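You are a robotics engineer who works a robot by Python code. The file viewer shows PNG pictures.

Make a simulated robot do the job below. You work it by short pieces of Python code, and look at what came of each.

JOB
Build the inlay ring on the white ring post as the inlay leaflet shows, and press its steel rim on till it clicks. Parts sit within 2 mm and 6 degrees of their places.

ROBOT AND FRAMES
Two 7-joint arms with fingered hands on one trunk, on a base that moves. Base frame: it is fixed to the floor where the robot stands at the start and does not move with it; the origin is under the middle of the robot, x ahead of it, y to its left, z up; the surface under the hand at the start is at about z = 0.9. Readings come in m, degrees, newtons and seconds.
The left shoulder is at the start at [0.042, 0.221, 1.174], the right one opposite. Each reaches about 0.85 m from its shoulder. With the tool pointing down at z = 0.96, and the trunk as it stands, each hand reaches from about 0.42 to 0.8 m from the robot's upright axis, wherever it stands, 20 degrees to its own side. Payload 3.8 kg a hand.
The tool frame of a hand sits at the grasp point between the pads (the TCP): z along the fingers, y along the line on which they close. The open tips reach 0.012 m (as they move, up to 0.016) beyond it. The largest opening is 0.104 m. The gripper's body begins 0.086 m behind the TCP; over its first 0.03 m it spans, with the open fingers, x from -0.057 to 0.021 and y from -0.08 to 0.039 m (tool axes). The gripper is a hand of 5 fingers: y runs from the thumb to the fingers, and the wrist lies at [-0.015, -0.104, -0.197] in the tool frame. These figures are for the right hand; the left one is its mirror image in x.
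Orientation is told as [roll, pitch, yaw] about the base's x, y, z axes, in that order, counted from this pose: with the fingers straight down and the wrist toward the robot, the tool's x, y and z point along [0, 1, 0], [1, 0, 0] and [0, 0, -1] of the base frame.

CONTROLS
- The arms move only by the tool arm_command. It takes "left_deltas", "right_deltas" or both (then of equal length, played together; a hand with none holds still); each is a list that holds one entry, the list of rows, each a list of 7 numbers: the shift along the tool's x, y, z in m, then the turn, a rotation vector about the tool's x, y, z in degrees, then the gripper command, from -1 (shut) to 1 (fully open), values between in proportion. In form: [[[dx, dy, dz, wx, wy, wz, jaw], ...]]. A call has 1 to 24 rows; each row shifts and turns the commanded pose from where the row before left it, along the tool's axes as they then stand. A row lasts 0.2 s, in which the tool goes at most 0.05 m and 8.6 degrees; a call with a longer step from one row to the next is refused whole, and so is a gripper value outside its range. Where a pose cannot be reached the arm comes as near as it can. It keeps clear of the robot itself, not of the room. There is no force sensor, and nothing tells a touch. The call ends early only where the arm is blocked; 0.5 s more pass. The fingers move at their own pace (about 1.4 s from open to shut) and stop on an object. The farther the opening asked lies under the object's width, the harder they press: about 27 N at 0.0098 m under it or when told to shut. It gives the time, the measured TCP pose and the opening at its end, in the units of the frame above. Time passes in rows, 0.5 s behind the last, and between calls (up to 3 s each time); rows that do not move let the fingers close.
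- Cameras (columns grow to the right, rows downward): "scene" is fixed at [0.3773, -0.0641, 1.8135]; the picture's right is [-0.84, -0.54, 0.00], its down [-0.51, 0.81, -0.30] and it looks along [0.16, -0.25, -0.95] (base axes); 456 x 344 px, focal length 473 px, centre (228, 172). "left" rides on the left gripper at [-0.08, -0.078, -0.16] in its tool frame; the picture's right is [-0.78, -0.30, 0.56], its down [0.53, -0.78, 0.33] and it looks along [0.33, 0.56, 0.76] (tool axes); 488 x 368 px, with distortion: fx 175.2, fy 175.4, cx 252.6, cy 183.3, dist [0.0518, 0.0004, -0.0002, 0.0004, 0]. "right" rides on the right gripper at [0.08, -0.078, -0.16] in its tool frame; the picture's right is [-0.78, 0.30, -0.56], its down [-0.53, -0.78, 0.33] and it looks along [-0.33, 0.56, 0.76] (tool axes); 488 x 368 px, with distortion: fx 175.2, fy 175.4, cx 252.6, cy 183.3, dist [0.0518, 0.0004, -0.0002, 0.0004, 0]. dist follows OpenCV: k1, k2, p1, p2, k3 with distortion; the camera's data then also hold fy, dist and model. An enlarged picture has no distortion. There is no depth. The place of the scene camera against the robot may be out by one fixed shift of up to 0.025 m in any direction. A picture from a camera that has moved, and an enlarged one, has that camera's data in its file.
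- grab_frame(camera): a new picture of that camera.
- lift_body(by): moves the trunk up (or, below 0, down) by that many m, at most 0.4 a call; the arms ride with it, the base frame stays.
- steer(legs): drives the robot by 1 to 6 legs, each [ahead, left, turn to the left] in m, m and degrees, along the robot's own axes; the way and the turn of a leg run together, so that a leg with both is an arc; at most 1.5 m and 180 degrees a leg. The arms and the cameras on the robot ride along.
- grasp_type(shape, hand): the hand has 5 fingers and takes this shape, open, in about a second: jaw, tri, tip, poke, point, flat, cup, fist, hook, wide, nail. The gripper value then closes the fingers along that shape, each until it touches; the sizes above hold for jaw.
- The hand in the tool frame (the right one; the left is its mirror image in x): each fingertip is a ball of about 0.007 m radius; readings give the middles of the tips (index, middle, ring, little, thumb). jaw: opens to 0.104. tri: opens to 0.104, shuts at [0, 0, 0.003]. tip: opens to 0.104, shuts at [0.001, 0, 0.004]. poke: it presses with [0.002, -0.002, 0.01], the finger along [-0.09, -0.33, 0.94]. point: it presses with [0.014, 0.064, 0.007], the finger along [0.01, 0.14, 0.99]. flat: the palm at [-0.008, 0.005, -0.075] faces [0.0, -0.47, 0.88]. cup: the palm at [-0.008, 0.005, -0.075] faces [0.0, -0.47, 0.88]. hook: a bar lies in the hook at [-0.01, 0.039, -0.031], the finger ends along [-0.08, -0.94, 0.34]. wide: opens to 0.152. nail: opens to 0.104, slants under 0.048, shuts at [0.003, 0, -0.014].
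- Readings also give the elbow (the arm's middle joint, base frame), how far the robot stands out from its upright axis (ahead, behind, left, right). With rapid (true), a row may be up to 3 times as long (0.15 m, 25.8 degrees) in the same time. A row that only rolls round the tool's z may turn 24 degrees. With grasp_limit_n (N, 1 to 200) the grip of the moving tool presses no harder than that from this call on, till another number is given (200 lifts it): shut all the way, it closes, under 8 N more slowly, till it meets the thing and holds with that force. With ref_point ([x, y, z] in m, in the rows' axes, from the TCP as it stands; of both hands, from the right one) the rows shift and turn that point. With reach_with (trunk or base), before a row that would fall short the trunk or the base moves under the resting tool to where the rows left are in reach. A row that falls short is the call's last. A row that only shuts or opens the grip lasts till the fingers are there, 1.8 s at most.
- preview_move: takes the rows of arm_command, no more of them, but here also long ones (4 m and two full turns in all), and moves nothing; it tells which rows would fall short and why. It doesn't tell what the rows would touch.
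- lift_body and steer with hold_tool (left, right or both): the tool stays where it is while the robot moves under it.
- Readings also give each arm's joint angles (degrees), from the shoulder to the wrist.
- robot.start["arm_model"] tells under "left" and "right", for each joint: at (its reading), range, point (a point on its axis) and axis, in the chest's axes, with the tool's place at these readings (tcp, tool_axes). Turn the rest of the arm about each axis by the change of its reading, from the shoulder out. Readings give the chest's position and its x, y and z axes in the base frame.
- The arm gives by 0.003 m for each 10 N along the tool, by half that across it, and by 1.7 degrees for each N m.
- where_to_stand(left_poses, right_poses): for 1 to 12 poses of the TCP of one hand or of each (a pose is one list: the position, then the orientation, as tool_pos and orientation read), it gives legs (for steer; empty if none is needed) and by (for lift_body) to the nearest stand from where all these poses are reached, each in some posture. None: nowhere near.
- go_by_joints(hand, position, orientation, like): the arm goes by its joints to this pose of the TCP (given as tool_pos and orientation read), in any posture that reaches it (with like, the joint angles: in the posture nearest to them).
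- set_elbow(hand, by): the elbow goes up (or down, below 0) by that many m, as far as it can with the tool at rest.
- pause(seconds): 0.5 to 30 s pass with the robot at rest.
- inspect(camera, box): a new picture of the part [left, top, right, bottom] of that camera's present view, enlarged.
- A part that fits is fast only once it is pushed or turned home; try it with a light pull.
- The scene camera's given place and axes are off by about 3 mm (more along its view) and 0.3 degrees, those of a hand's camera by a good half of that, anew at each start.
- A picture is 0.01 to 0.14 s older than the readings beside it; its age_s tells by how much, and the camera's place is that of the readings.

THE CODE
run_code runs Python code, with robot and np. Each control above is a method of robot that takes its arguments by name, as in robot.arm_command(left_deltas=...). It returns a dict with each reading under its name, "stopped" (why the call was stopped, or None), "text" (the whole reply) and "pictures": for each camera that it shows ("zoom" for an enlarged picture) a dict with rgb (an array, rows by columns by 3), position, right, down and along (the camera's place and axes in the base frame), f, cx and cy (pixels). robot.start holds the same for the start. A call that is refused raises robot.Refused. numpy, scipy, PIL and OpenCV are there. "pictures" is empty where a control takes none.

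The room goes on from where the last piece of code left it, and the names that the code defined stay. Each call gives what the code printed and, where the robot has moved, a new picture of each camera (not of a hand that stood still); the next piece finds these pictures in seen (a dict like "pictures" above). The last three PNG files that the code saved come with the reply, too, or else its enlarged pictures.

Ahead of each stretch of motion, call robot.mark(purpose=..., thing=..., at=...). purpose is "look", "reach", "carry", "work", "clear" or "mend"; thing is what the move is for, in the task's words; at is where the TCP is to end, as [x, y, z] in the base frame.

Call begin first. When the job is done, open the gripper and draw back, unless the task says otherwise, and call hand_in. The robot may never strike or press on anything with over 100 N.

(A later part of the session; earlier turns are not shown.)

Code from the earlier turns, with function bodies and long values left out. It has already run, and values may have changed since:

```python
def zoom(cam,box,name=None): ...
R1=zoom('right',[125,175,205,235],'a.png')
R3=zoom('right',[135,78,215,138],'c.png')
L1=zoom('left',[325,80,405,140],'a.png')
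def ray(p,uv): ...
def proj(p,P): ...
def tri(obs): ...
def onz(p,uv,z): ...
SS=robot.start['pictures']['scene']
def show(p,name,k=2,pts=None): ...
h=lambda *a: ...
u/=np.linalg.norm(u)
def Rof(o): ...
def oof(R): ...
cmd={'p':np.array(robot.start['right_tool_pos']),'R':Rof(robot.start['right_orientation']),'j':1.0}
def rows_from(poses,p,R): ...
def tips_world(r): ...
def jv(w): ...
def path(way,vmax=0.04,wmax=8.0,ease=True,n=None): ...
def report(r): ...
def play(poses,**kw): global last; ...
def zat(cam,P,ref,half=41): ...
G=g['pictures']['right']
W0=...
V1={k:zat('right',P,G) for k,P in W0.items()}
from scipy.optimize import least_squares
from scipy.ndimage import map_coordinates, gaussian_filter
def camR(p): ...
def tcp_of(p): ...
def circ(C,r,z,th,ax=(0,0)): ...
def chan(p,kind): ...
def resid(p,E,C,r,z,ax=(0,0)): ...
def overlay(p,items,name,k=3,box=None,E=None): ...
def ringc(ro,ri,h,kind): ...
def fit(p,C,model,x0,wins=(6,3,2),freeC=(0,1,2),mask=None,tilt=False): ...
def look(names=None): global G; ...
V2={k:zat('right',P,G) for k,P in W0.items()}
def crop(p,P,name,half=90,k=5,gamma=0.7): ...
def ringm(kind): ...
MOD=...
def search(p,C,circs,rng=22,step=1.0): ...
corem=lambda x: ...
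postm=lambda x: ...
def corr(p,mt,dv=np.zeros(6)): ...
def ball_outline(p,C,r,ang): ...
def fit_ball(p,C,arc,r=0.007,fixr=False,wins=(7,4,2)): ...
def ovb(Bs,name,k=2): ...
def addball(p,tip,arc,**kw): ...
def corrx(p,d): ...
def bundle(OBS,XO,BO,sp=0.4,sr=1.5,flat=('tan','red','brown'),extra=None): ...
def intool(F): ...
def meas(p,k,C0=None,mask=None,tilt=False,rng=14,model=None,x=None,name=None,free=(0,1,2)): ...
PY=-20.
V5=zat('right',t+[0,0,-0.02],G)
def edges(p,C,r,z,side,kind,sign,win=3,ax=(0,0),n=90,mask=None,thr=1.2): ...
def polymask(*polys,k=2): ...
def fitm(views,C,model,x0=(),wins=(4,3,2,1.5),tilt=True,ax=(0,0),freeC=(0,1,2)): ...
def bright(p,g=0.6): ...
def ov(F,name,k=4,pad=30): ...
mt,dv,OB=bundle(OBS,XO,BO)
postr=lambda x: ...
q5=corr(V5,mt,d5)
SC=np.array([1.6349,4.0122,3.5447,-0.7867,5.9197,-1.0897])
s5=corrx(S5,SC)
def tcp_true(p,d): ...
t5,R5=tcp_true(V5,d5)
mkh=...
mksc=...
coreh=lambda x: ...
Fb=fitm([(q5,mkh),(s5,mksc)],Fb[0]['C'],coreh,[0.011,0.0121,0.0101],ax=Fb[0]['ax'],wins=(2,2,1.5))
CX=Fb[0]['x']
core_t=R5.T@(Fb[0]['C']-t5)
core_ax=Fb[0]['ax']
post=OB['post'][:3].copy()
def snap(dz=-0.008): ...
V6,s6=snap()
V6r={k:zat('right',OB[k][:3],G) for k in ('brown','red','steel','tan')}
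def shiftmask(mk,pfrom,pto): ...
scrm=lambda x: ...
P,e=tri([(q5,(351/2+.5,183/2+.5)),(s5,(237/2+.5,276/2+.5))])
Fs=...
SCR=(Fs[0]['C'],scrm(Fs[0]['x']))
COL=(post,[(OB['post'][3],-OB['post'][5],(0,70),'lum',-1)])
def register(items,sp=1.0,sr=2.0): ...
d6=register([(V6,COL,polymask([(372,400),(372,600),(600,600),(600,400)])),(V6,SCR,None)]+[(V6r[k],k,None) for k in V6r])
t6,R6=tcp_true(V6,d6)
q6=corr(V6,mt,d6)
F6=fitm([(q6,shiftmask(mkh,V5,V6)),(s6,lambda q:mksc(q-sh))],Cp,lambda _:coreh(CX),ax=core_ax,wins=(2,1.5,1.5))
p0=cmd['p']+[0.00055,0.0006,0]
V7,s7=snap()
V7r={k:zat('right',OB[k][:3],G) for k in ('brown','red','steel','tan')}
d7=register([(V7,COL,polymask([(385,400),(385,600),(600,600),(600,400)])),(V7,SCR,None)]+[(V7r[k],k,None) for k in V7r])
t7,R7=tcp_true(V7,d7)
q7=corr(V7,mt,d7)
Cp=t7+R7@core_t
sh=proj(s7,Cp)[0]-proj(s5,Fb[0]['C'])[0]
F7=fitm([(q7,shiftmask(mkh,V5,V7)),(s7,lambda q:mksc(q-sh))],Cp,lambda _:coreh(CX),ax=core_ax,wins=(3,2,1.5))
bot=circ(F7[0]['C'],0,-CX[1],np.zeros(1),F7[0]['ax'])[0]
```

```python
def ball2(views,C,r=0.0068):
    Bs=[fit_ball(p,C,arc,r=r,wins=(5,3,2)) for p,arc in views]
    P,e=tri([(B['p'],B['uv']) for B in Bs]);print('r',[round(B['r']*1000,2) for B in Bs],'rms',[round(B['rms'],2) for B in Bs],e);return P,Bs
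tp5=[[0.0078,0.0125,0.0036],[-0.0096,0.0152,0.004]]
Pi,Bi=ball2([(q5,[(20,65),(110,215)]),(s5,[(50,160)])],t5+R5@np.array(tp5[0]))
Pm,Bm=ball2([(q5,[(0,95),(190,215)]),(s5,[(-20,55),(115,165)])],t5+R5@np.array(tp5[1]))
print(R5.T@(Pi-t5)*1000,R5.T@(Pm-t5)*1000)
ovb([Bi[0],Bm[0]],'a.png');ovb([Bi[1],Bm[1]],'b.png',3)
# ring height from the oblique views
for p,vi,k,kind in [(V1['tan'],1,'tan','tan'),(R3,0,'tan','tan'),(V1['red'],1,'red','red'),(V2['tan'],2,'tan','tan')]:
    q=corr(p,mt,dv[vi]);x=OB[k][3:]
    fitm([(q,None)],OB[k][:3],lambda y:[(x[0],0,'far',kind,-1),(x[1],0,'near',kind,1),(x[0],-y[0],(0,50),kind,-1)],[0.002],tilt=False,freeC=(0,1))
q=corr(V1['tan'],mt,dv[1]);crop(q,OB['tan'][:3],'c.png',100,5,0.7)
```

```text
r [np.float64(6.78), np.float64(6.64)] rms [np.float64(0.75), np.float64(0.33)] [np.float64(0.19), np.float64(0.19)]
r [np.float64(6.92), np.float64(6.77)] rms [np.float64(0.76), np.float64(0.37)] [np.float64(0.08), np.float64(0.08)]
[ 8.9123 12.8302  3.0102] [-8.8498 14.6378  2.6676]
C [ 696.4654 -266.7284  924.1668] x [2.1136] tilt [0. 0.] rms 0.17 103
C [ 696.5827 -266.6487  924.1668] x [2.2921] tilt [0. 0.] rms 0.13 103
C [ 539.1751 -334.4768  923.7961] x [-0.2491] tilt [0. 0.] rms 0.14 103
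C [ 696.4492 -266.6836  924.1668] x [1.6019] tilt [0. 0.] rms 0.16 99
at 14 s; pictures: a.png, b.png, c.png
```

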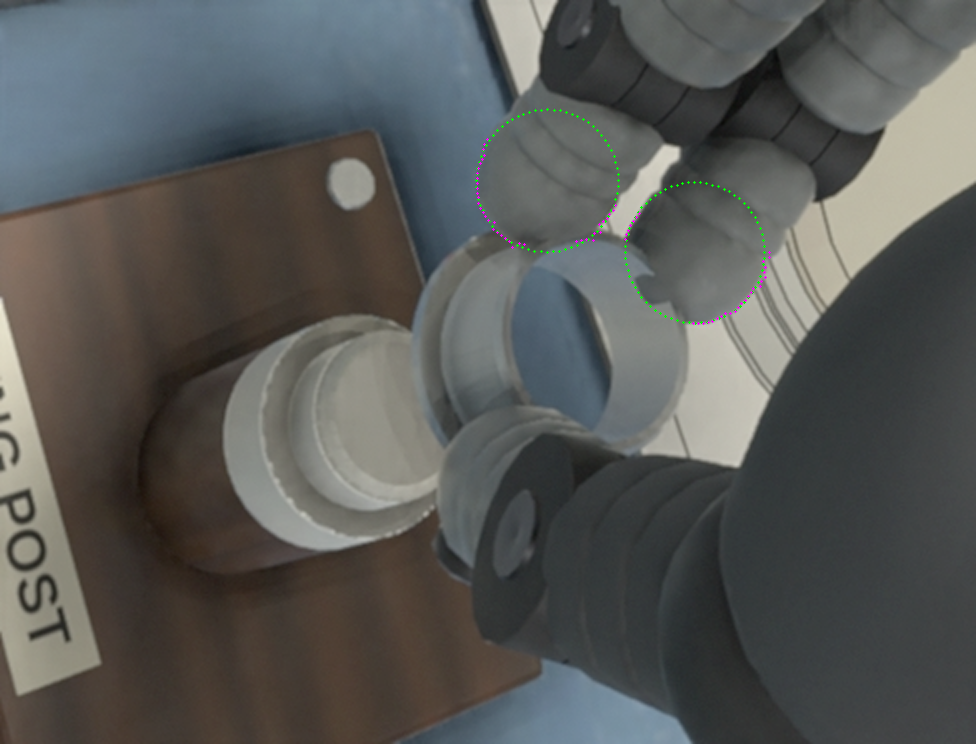

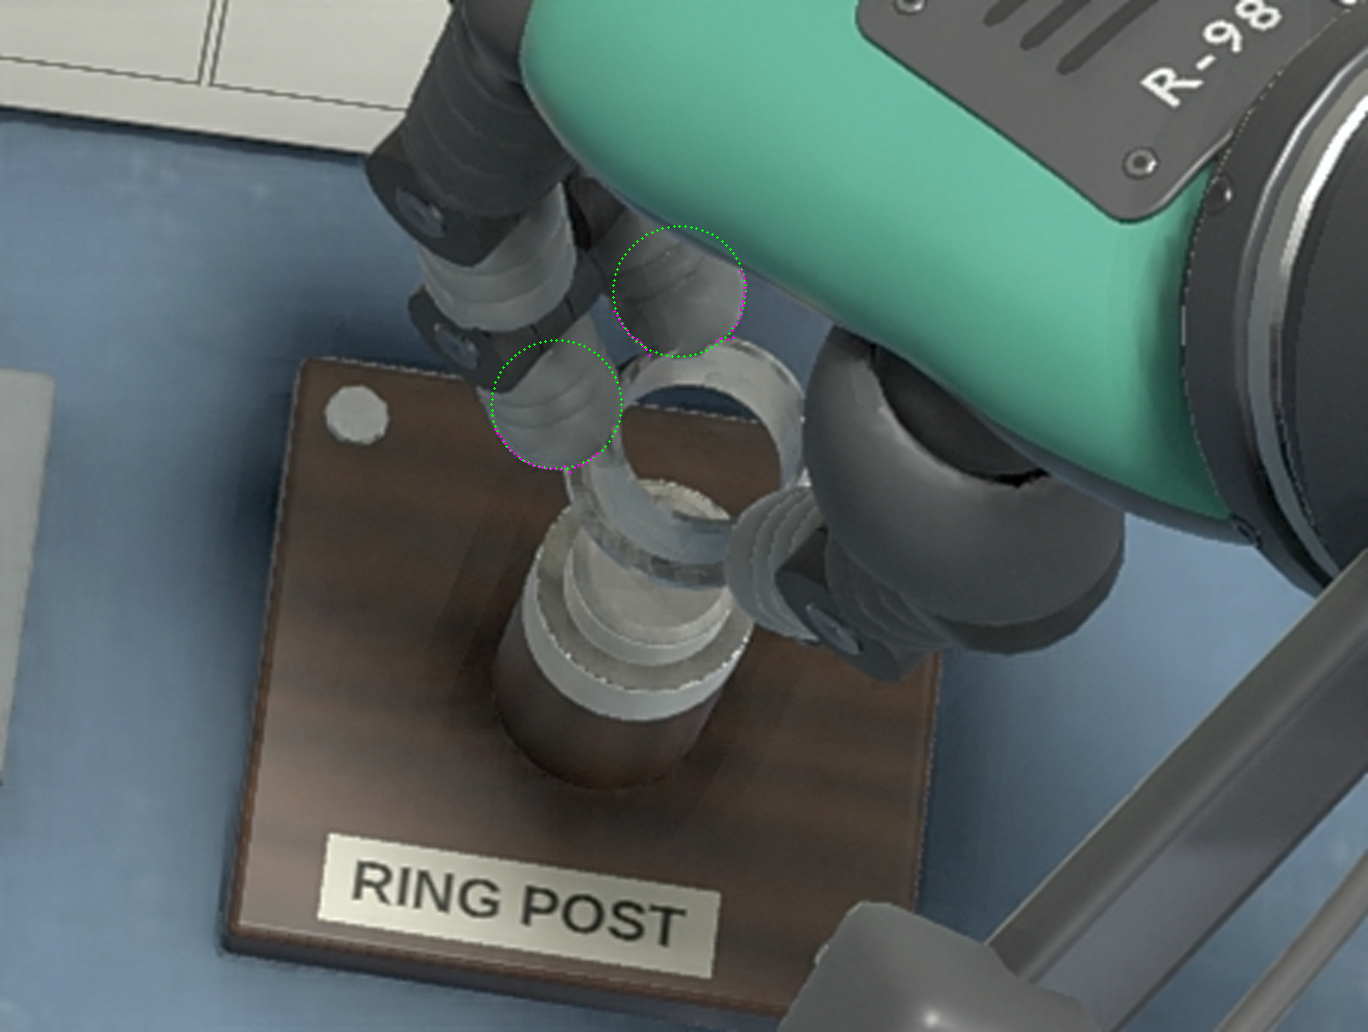

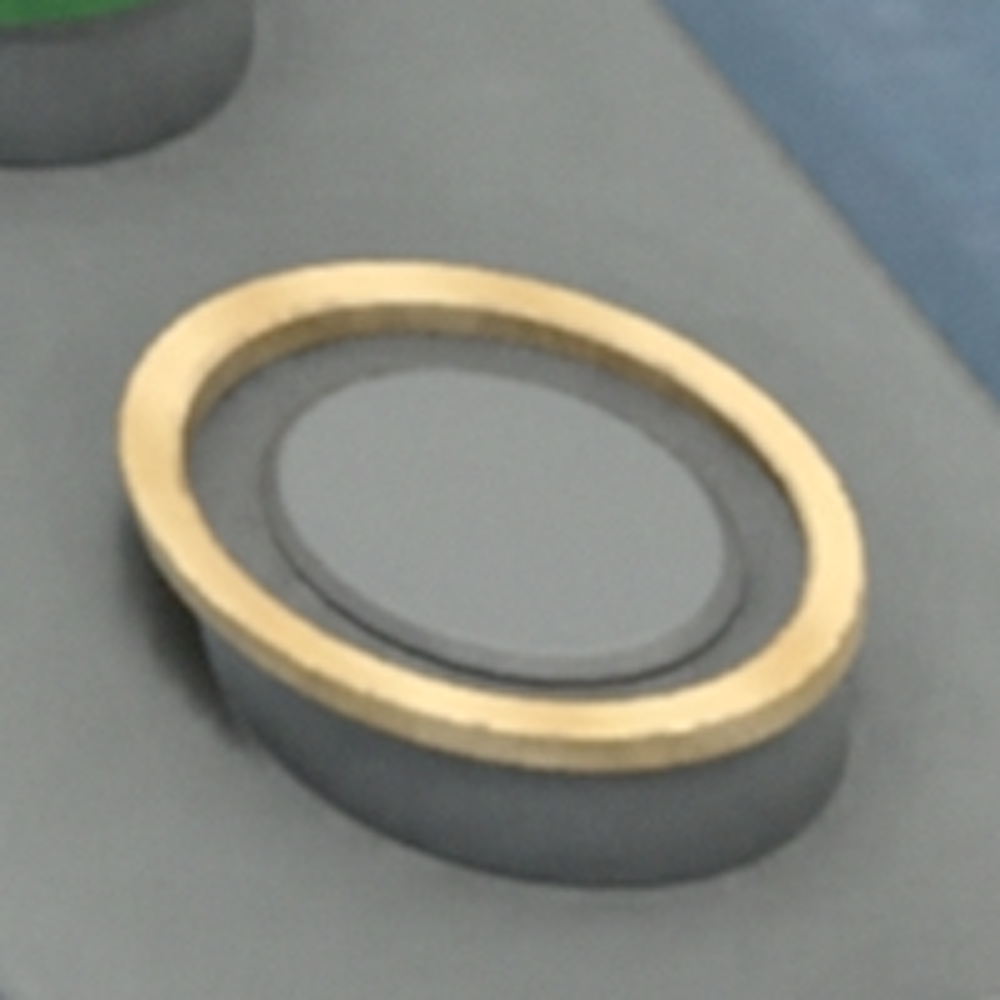

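```python
GRIP=np.array([-0.0004,0.0009,0.0022]);KY=-35.
def leave_and_reach(k,thing,down=0.0,w=0.039):
    p0=cmd['p']+[0,0,-down];Q=cmd['R']
    robot.mark(purpose='clear',thing=cur,at=[float(x) for x in p0+[0,0,0.022]])
    ps=([(p0,Q,cmd['j'])] if down else [])+[(p0,Q,jv(w)),(p0+[0,0,0.005],Q,jv(w)),(p0+[0,0,0.016],Q,jv(w))]
    play(ps)
    goal=OB[k][:3]-Rof([0,0,KY])@GRIP
    robot.mark(purpose='reach',thing=thing,at=[float(x) for x in goal])
    mid=cmd['p']+0.2*(goal-cmd['p']);mid[2]=cmd['p'][2]+0.008
    hv=goal+[0,0,0.014];m2=hv+0.15*(cmd['p']-hv);m2[2]=hv[2]+0.016
    return play(path([(mid,[0,0,PY+0.2*(KY-PY)],jv(w)),(m2,[0,0,PY+0.85*(KY-PY)],jv(w)),(hv,[0,0,KY],jv(w))],vmax=0.035))
g=OB['tan'][:3]-Rof([0,0,KY])@GRIP
print(robot.preview_move(right_deltas=[rows_from([(g+[0,0,0.03],Rof([0,0,KY]),0),(g,Rof([0,0,KY]),0)],cmd['p'],cmd['R'])])['text'])
cur='steel core'
r=leave_and_reach('tan','tan inlay ring',down=0.0007)
```

```text
every row is in reach
right fingertips at the last pose, as now bent (base frame): [[0.712, -0.265, 0.924], [0.703, -0.281, 0.924], [0.678, -0.283, 0.994], [0.671, -0.292, 0.999], [0.682, -0.256, 0.926]]
t 15.8 stopped None pos [0.415, -0.3835, 0.9759] ori [-0.2, 0.2, -20.1] w 0.0393
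 meas-cmd mm [-0.8084  1.6696  1.3377] cmd [ 0.4158 -0.3852  0.9746]
 tips [[0.0091, 0.0269, 0.0041], [-0.0095, 0.026, 0.0041], [-0.0253, -0.0061, -0.0558], [-0.0371, -0.0085, -0.061], [0.0004, -0.0272, 0.0033]]
 joints [47.1, 104.8, -45.0, 132.7, 62.7, -59.9, 64.0] chest [0.0018, 0.0001, 1.1769] base [-0.0033, -0.0012, -0.0]
t 18.6 stopped None pos [0.6957, -0.2647, 0.9428] ori [-0.2, 0.0, -35.0] w 0.0395
 meas-cmd mm [-0.2447  1.1558  2.4332] cmd [ 0.6959 -0.2659  0.9404]
 tips [[0.0091, 0.0269, 0.0041], [-0.0095, 0.026, 0.0041], [-0.0245, -0.0071, -0.0551], [-0.0357, -0.0083, -0.0623], [0.0004, -0.0272, 0.0033]]
 joints [73.2, 26.9, -51.9, 63.0, 26.8, -83.5, 58.6] chest [0.0032, 0.0001, 1.1778] base [-0.0033, -0.0012, -0.0]
at 19 s; pictures: scene, right
```

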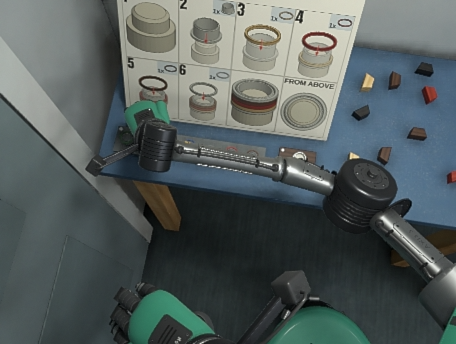

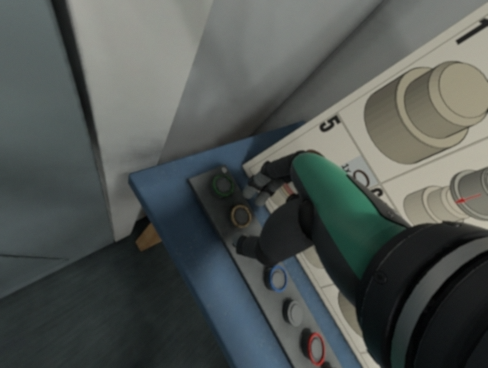

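```python
look();V8={k:zat('right',OB[k][:3],G) for k in ('tan','steel')}
S8=corrx(zat('scene',post+[0.004,-0.003,0.012],SS,38),SC)
show(bright(V8['tan'],0.8),'a.png');show(bright(S8,0.8),'b.png')
F=meas(V8['tan'],'tan',name='c.png')
```

```text
settled [ 0.6957 -0.2653  0.9425] [ -0.2405  -0.0232 -35.0101] minus cmd [-0.2544  0.5662  2.1423]
tan world [ 0.6986 -0.2669  0.925 ] tool mm [ 0.4198  3.3091 17.4823] tilt deg [0. 0.] rms 0.25 128
at 19 s; pictures: a.png, b.png, c.png
```

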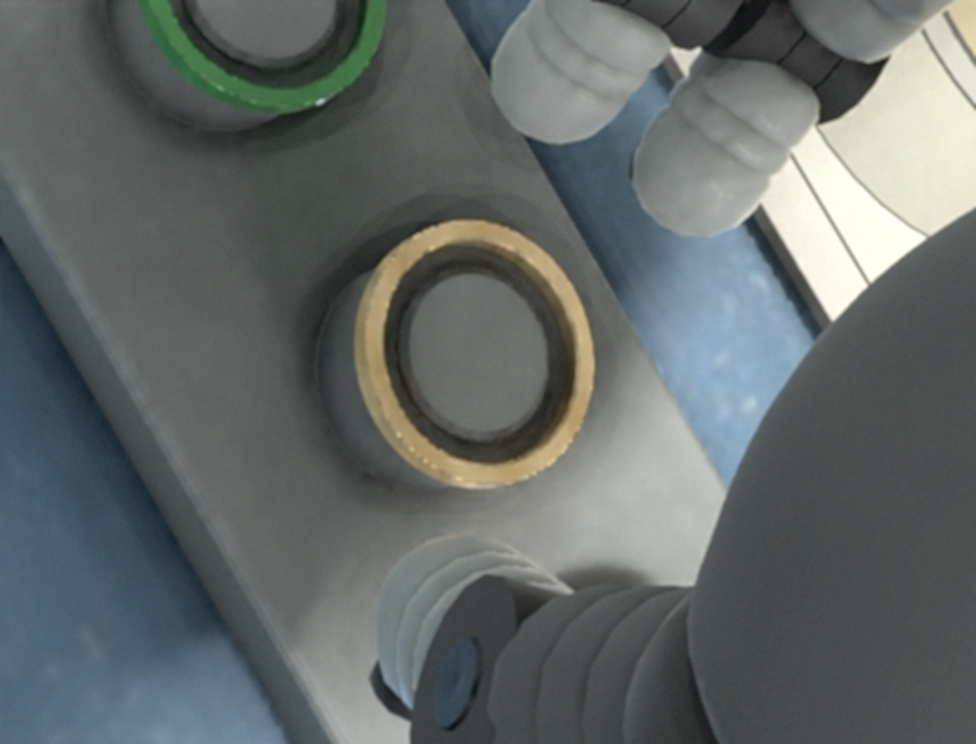

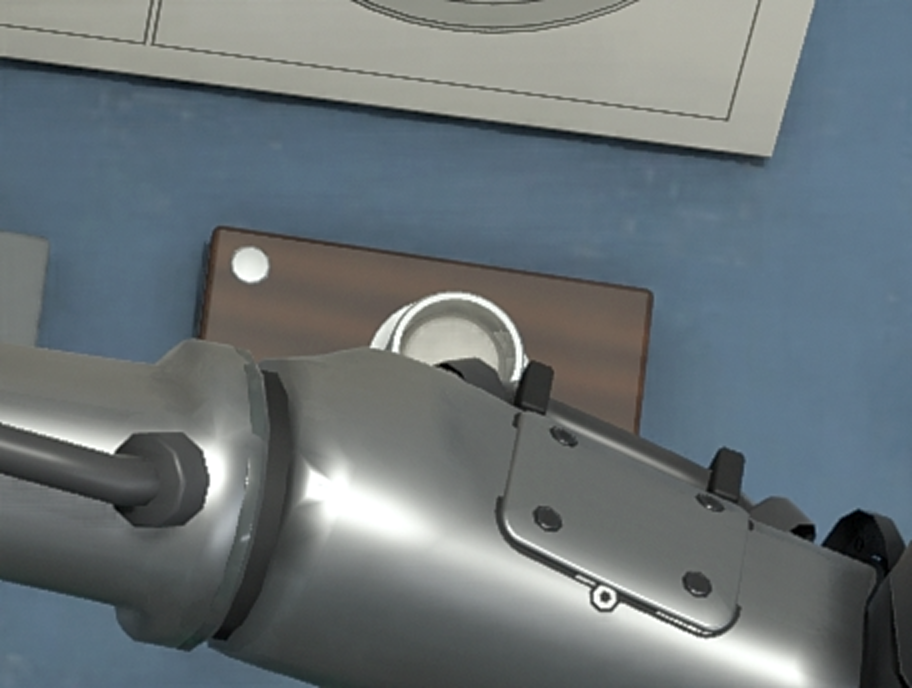

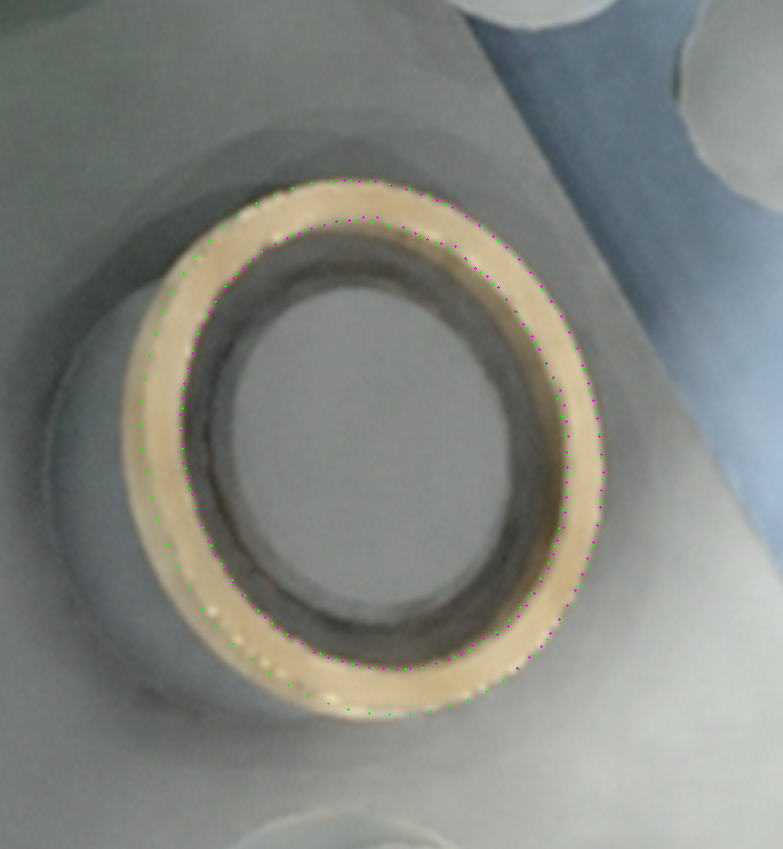

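```python
tgt=cmd['p']+cmd['R']@np.array([0.0007,0.00255,0.0156])
r=play(path([(tgt,cmd['R'],jv(0.036))],vmax=0.007))
look();V9=zat('right',OB['tan'][:3],G);V9g=zat('right',W0['green'],G)
F=meas(V9,'tan',name='a.png');show(bright(V9,0.8),'b.png')
def ringsil(kind): return lambda x:[(x[0],0,(88,180),kind,-1),(x[0],-x[2],(0,82),kind,-1),(x[1],0,(0,95),kind,1)]
for p in (V8['tan'],V9):
    q=corr(p,mt);t,R=tcp_of(p);C=search(q,OB['tan'][:3],ringsil('tan')([0.01333,0.01116,0.0022]))
    Fx=fitm([(q,None)],C,lambda y:ringsil('tan')([0.01333,0.01116,y[0]]),[0.0022],tilt=False)[0];print(R.T@(Fx['C']-t)*1000)
```

```text
t 19.7 stopped None pos [0.6981, -0.2654, 0.9253] ori [-0.1, -0.1, -35.0] w 0.0369
 meas-cmd mm [-0.3351  1.345   0.5332] cmd [ 0.6984 -0.2667  0.9248]
 tips [[0.0094, 0.0247, 0.0038], [-0.0083, 0.0249, 0.0037], [-0.0245, -0.0071, -0.0551], [-0.0362, -0.0076, -0.0616], [0.0002, -0.0257, 0.0027]]
 joints [73.0, 27.0, -54.0, 61.4, 27.5, -81.0, 59.6] chest [0.0027, 0.0003, 1.176] base [-0.0033, -0.0012, -0.0]
settled [ 0.6987 -0.2668  0.926 ] [ -0.0888   0.0821 -34.9689] minus cmd [ 0.2371 -0.018   1.2831]
tan world [ 0.6982 -0.2669  0.9244] tool mm [-0.3886 -0.3309  1.6941] tilt deg [0. 0.] rms 0.25 126
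C [ 698.6699 -267.1661  924.5761] x [2.0034] tilt [0. 0.] rms 0.26 135
[ 0.2478  3.5097 17.9335]
C [ 698.2322 -267.0787  924.0489] x [2.0592] tilt [0. 0.] rms 0.24 133
[-0.5077 -0.1767  2.002 ]
at 20 s; pictures: scene, right, a.png, b.png
```

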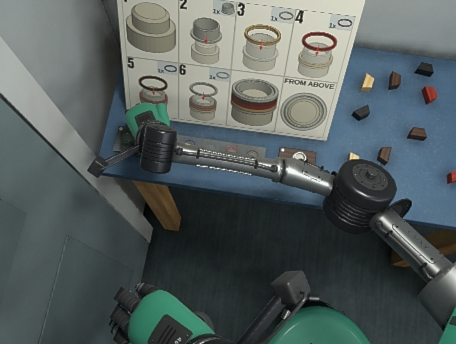

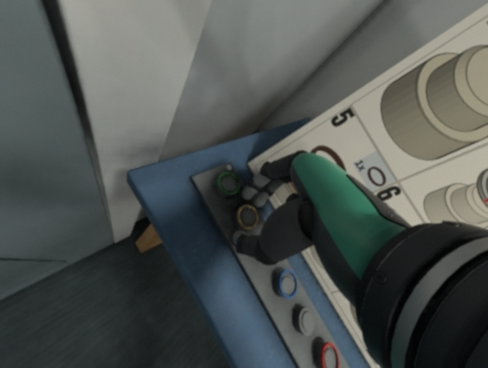

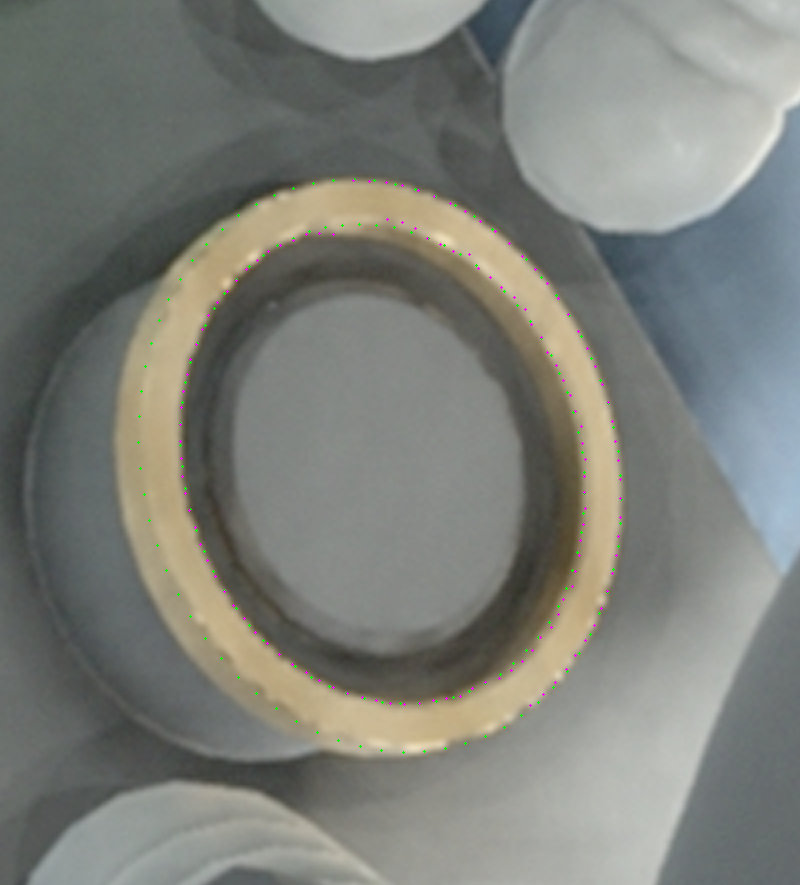

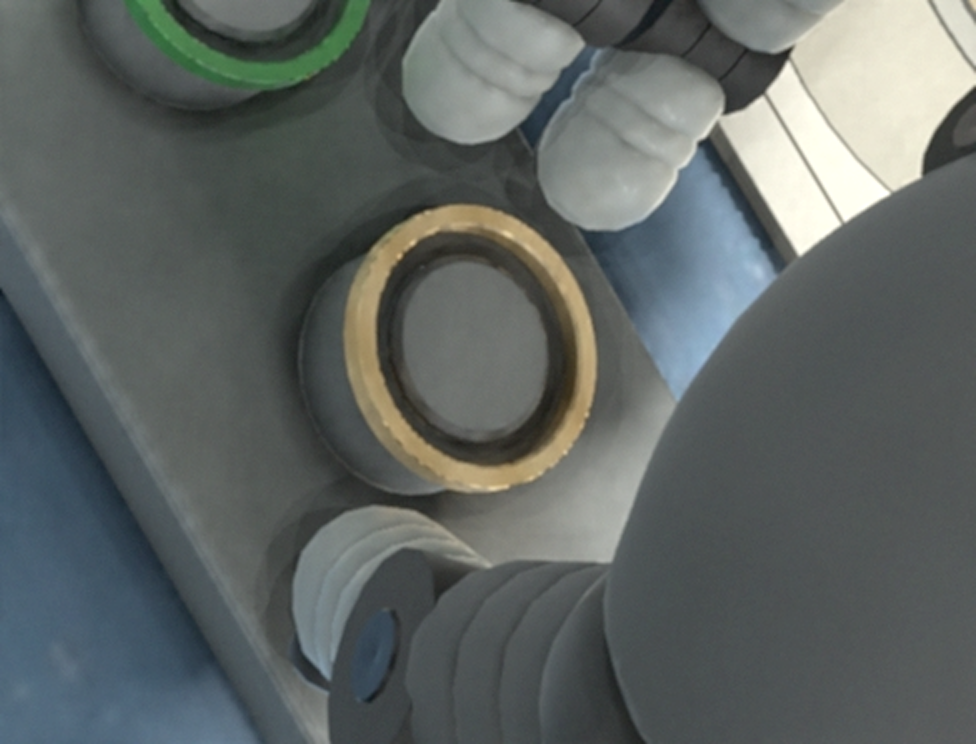

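```python
tgt=cmd['p']+cmd['R']@np.array([0.0,-0.0009,-0.0003])
r=play([(tgt,cmd['R'],cmd['j']),(tgt,cmd['R'],-1)],grasp_limit_n=3)
look();V10=zat('right',OB['tan'][:3],G);show(bright(V10,0.8),'b.png')
TANX=[0.01333,0.01116,0.00205]
q=corr(V10,mt);t,R=tcp_of(V10);C=search(q,OB['tan'][:3],ringsil('tan')(TANX))
Fx=fitm([(q,None)],C,lambda y:ringsil('tan')(TANX),tilt=True)[0];print(R.T@(Fx['C']-t)*1000);ov(Fx,'a.png',5)
```

```text
t 21.4 stopped None pos [0.6986, -0.2649, 0.9268] ori [-0.1, -0.1, -35.0] w 0.0192
 meas-cmd mm [0.9022 1.3288 1.7332] cmd [ 0.6977 -0.2662  0.9251]
 tips [[0.0094, 0.0163, 0.0039], [-0.0081, 0.0161, 0.0039], [-0.0253, -0.0077, -0.0597], [-0.036, -0.0074, -0.0649], [0.0011, -0.0206, 0.0033]]
 joints [73.1, 26.9, -54.0, 61.6, 27.5, -81.1, 59.6] chest [0.0026, 0.0002, 1.176] base [-0.0033, -0.0012, -0.0]
settled [ 0.6984 -0.2653  0.9254] [ -0.1111   0.071  -34.9596] minus cmd [0.6823 0.9001 0.3297]
C [ 697.8947 -265.7046  921.8191] x [] tilt [-1.4852  0.216 ] rms 0.21 98
[-0.5793 -0.178   3.5789]
at 21 s; pictures: scene, right, b.png, a.png
```

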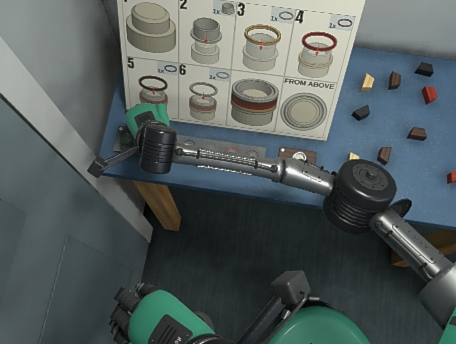

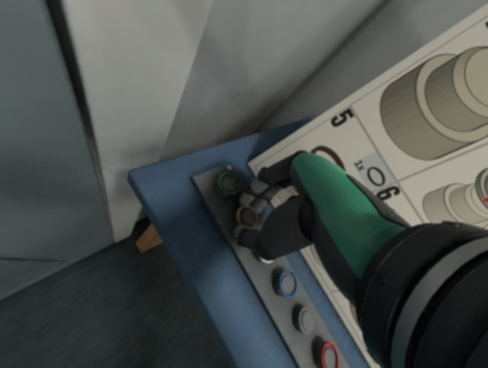

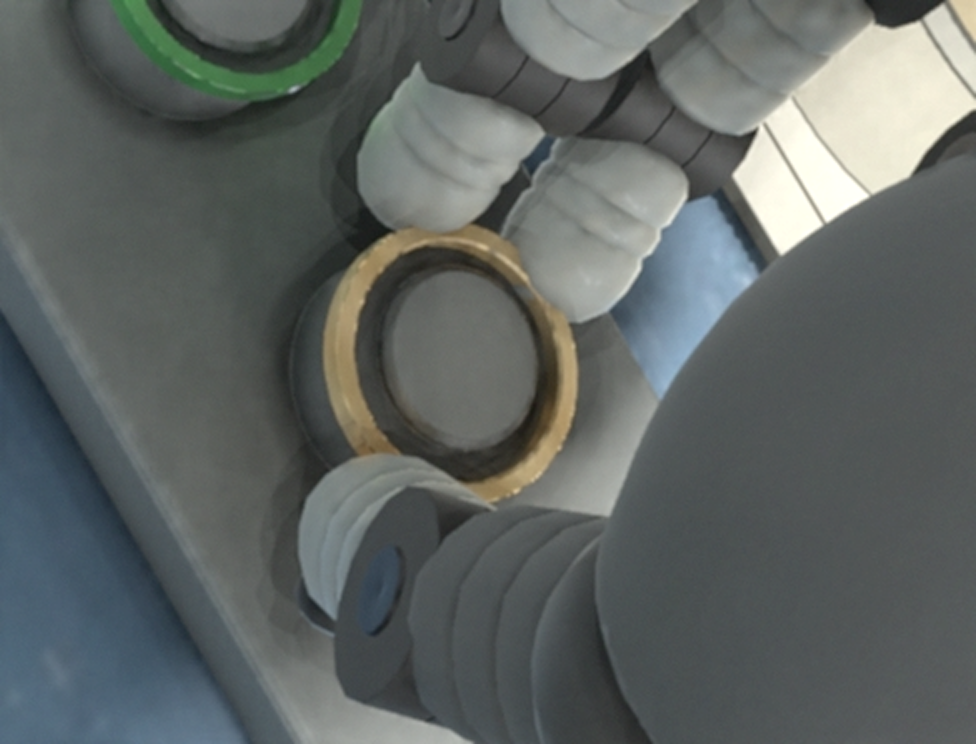

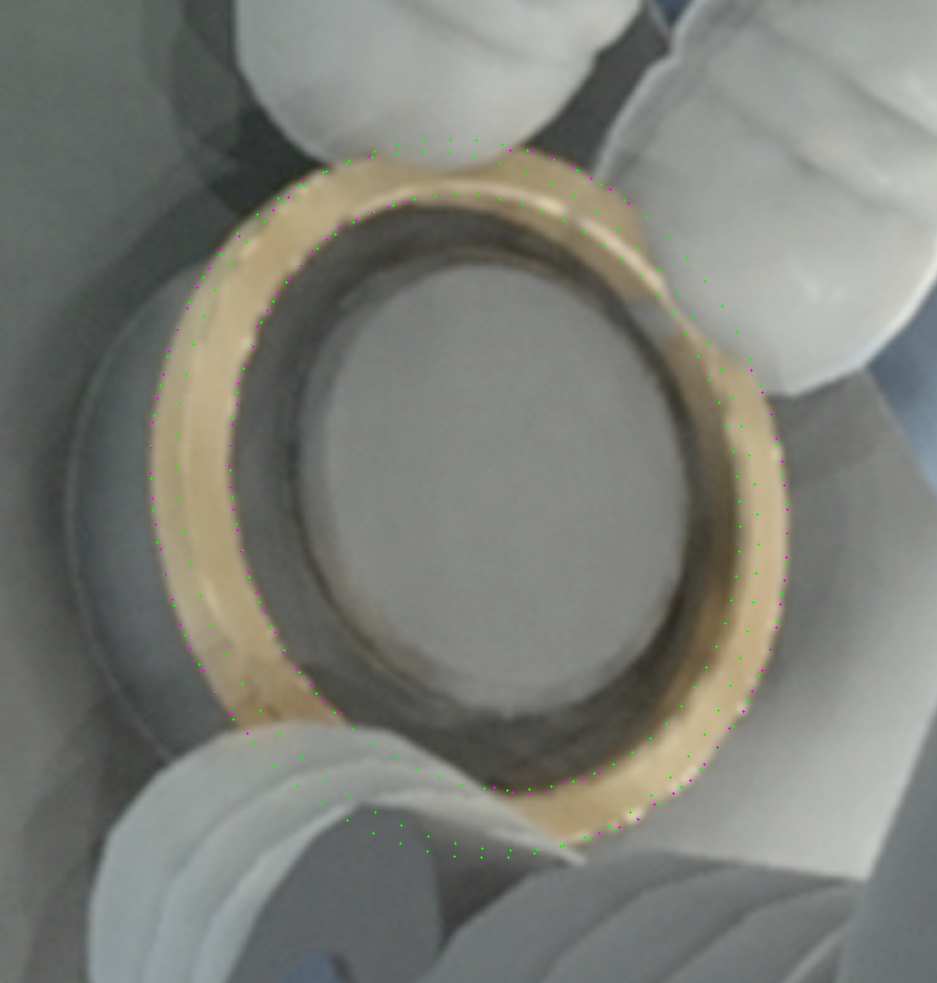

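```python
POFF=np.array([0.0006,-0.0007,0.0009]);ZTOP=post[2]+0.0120
def carry(thing,held=(-0.0003,-0.0005,0),zh=0.976,zend=0.956):
    Q=Rof([0,0,PY]);hov=post-Q@np.array(held)-POFF;hov[2]=zh
    robot.mark(purpose='carry',thing=thing,at=[float(hov[0]),float(hov[1]),zend])
    p0=cmd['p'].copy();ps=[(p0+[0,0,z],cmd['R'],-1) for z in (0.002,0.006,0.014)]
    sv=dict(cmd);cmd['p']=ps[-1][0];dd=hov-cmd['p'];L=np.linalg.norm(dd[:2]);f=min(0.45,0.05/L)
    m=cmd['p']+f*dd;m[2]=zh+0.002
    ps+=path([(m,[0,0,KY+f*(PY-KY)],-1),(hov,[0,0,PY],-1)],vmax=0.03,wmax=7);cmd.update(sv)
    return play(ps)
cur='tan inlay ring';r=carry(cur)
V11,s11=snap();show(bright(V11,0.8),'a.png');show(bright(s11,0.8),'b.png')
V11r={k:zat('right',OB[k][:3],G) for k in ('brown','red','steel')}
```

```text
t 25.3 stopped None pos [0.4162, -0.3862, 0.9784] ori [0.1, -0.2, -20.1] w 0.0001
 meas-cmd mm [-0.3995  0.4248  2.4   ] cmd [ 0.4166 -0.3866  0.976 ]
 tips [[0.0081, 0.0033, 0.0038], [-0.0082, 0.0032, 0.0034], [-0.0246, -0.0074, -0.0594], [-0.0369, -0.0073, -0.0661], [-0.0001, -0.0068, 0.0025]]
 joints [46.0, 105.6, -44.3, 132.6, 62.7, -58.7, 64.3] chest [0.003, -0.0002, 1.1793] base [-0.0033, -0.0012, -0.0]
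settled [ 0.4144 -0.3863  0.9769] [  0.1103  -0.056  -20.1351] minus cmd [-2.1787  0.2828  0.8583]
at 25 s; pictures: scene, right, a.png, b.png
```

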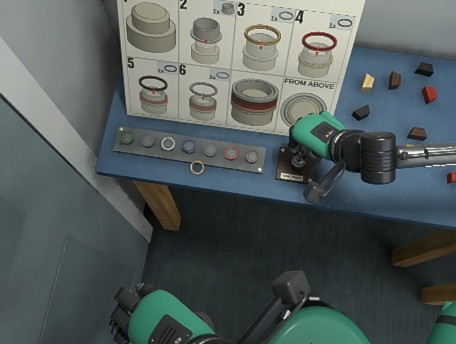

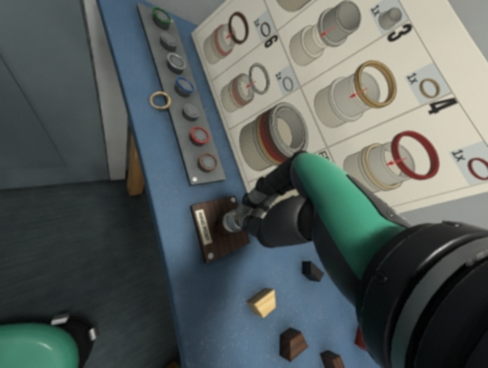

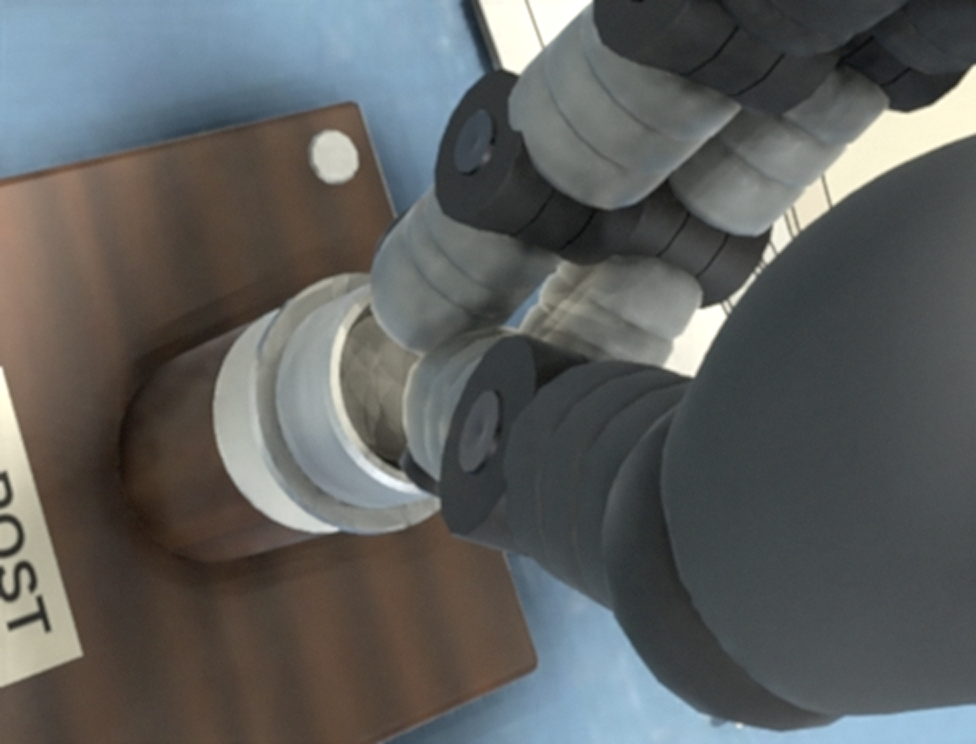

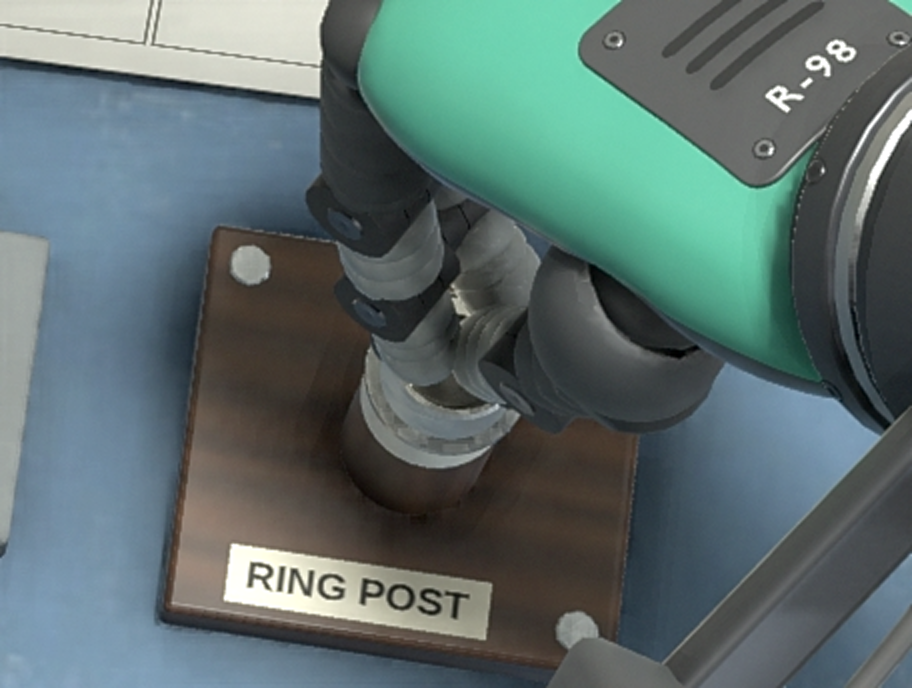

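```python
Sa=corrx(robot.inspect(camera='scene',box=[150,128,226,185])['pictures']['zoom'],SC)
Va=robot.inspect(camera='right',box=[130,55,212,117])['pictures']['zoom']
La=robot.inspect(camera='left',box=[360,100,442,162])['pictures']['zoom']
show(bright(Sa,0.8),'a.png');show(bright(Va,0.8),'b.png');show(bright(La,0.8),'c.png')
```

```text
at 25 s; pictures: a.png, b.png, c.png
```

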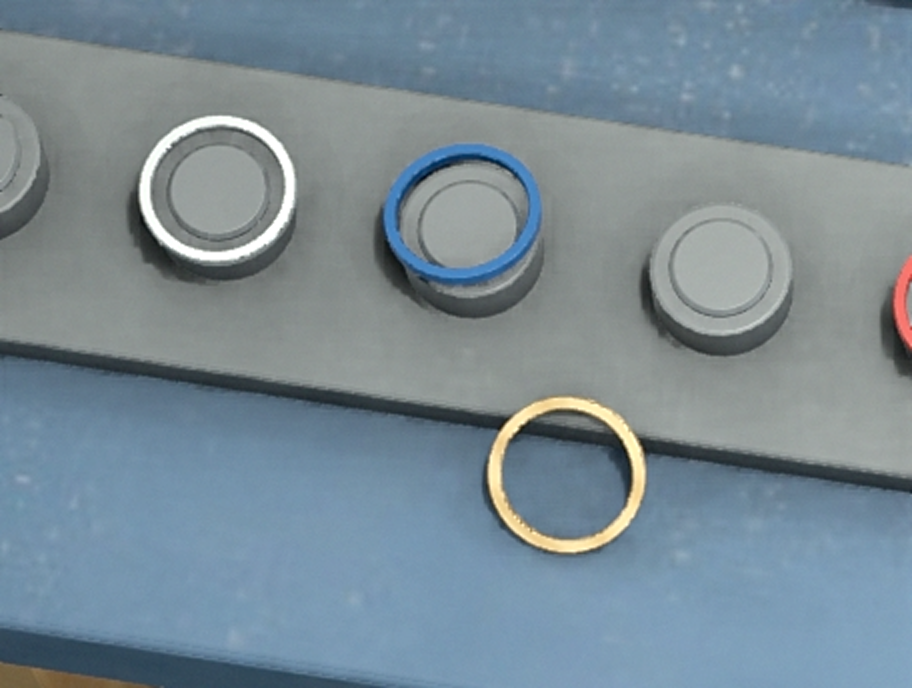

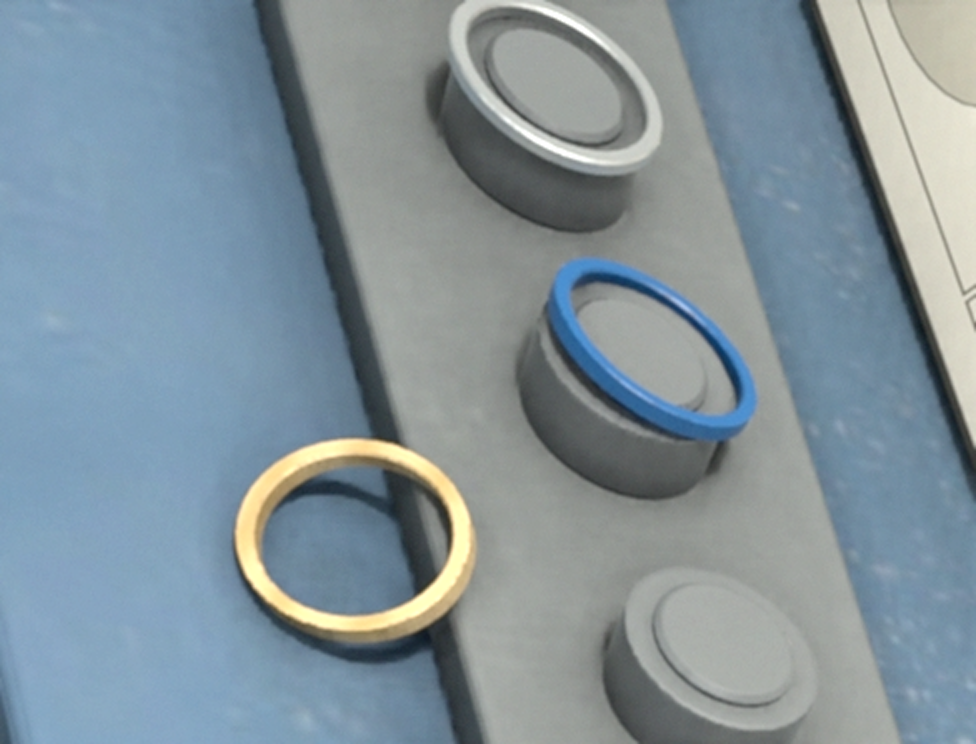

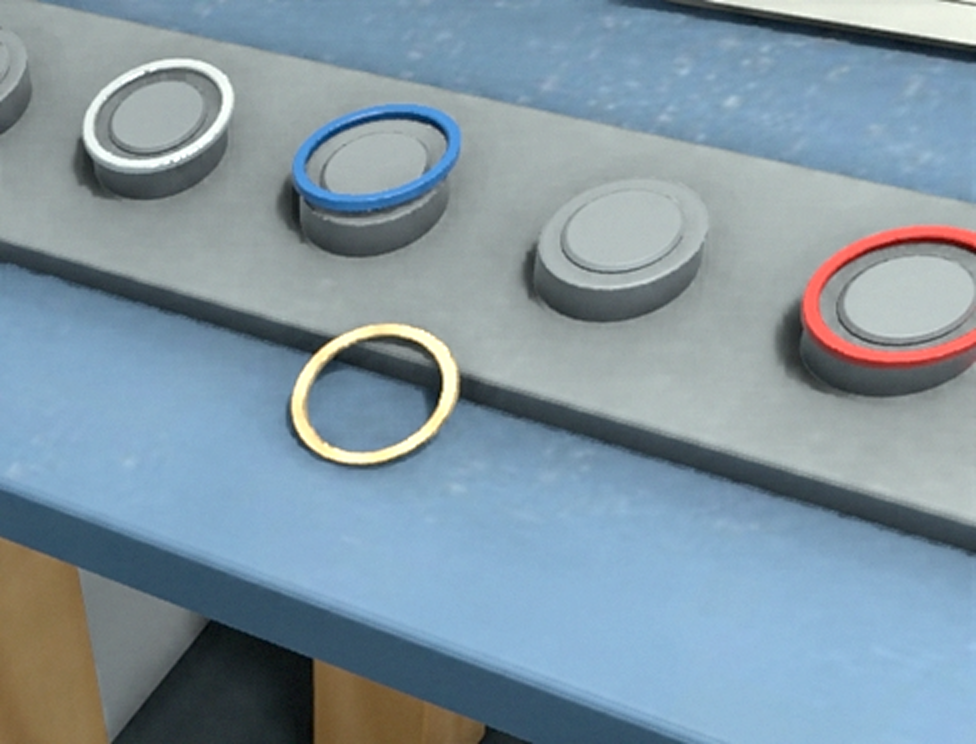

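```python
d11=register([(V11,COL,polymask([(330,500),(330,600),(600,600),(600,500)])),(V11,SCR,None)]+[(V11r[k],k,None) for k in V11r])
qa=corr(Va,mt,d11);LC=np.array([-0.8635,0.4605,-3.5906,2.0612,2.6806,-0.8051]);la=corrx(La,LC)
hh=lambda u,v:(u/2+.25,v/2+.25)
P,e=tri([(Sa,hh(567,475)),(qa,hh(356,538)),(la,hh(376,393))]);print(P,e)
U=u[:3].copy() if np.ndim(u)==1 else None;Wd=np.array([U[1],-U[0],0]);print(U,Wd)
ax0=np.radians(15)*np.cross([0,0,1],-Wd)[:2]
tanm=lambda x:[(0.01333,0,(95,180),'tan',-1),(0.01333,-x[0],(0,60),'tan',-1),(0.01116,0,(0,85),'tan',1)]
Ft=fitm([(Sa,None),(qa,None),(la,None)],P+[0,0,0.001],tanm,[0.002],ax=ax0,wins=(5,4,3,2))
for F,n in zip(Ft,'abc'): ov(F,n+'.png',4)
# blue ring then and now
_chan=chan
def chan(p,kind):
    if kind=='blue':
        a=p['rgb'].astype(float);return gaussian_filter(a[...,2]-a[...,0],0.7)
    return _chan(p,kind)
bm=lambda x:[(0.01333,0,(95,180),'blue',-1),(0.01333,-0.002,(0,60),'blue',-1),(0.01116,0,(0,85),'blue',1)]
P,e=tri([(Sa,hh(463,213)),(qa,hh(652,347)),(la,hh(377,156))])
_=fitm([(Sa,None),(qa,None),(la,None)],P,bm,ax=(0.1,0),wins=(6,5,4,3,2))
P,e=tri([(corr(R3,mt,dv[0]),(224,294)),(corrx(L1,LC),(398,206))])
_=fitm([(corr(R3,mt,dv[0]),None),(corrx(L1,LC),None)],P,bm,ax=(0.0,0),wins=(6,5,4,3,2))
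```

```text
view err [ 1.4055 -0.976   0.5185 -0.3017 -2.817  -0.2501] rms [(0.2, 35), (0.17, 83), (0.24, 129), (0.25, 129), (0.16, 112)]
[ 0.583  -0.2766  0.909 ] [np.float64(0.24), np.float64(0.15), np.float64(0.33)]
[0.9183 0.3958 0.    ] [ 0.3958 -0.9183  0.    ]
C [ 583.1876 -276.3121  909.2006] x [-0.2302] tilt [-25.892  -11.5081] rms 0.3 348
C [ 620.2993 -302.3732  923.6335] x [] tilt [6.9963 9.5568] rms 0.42 345
C [ 619.0075 -302.0948  924.0004] x [] tilt [0.0842 0.2167] rms 0.22 214
at 25 s; pictures: a.png, b.png, c.png
```

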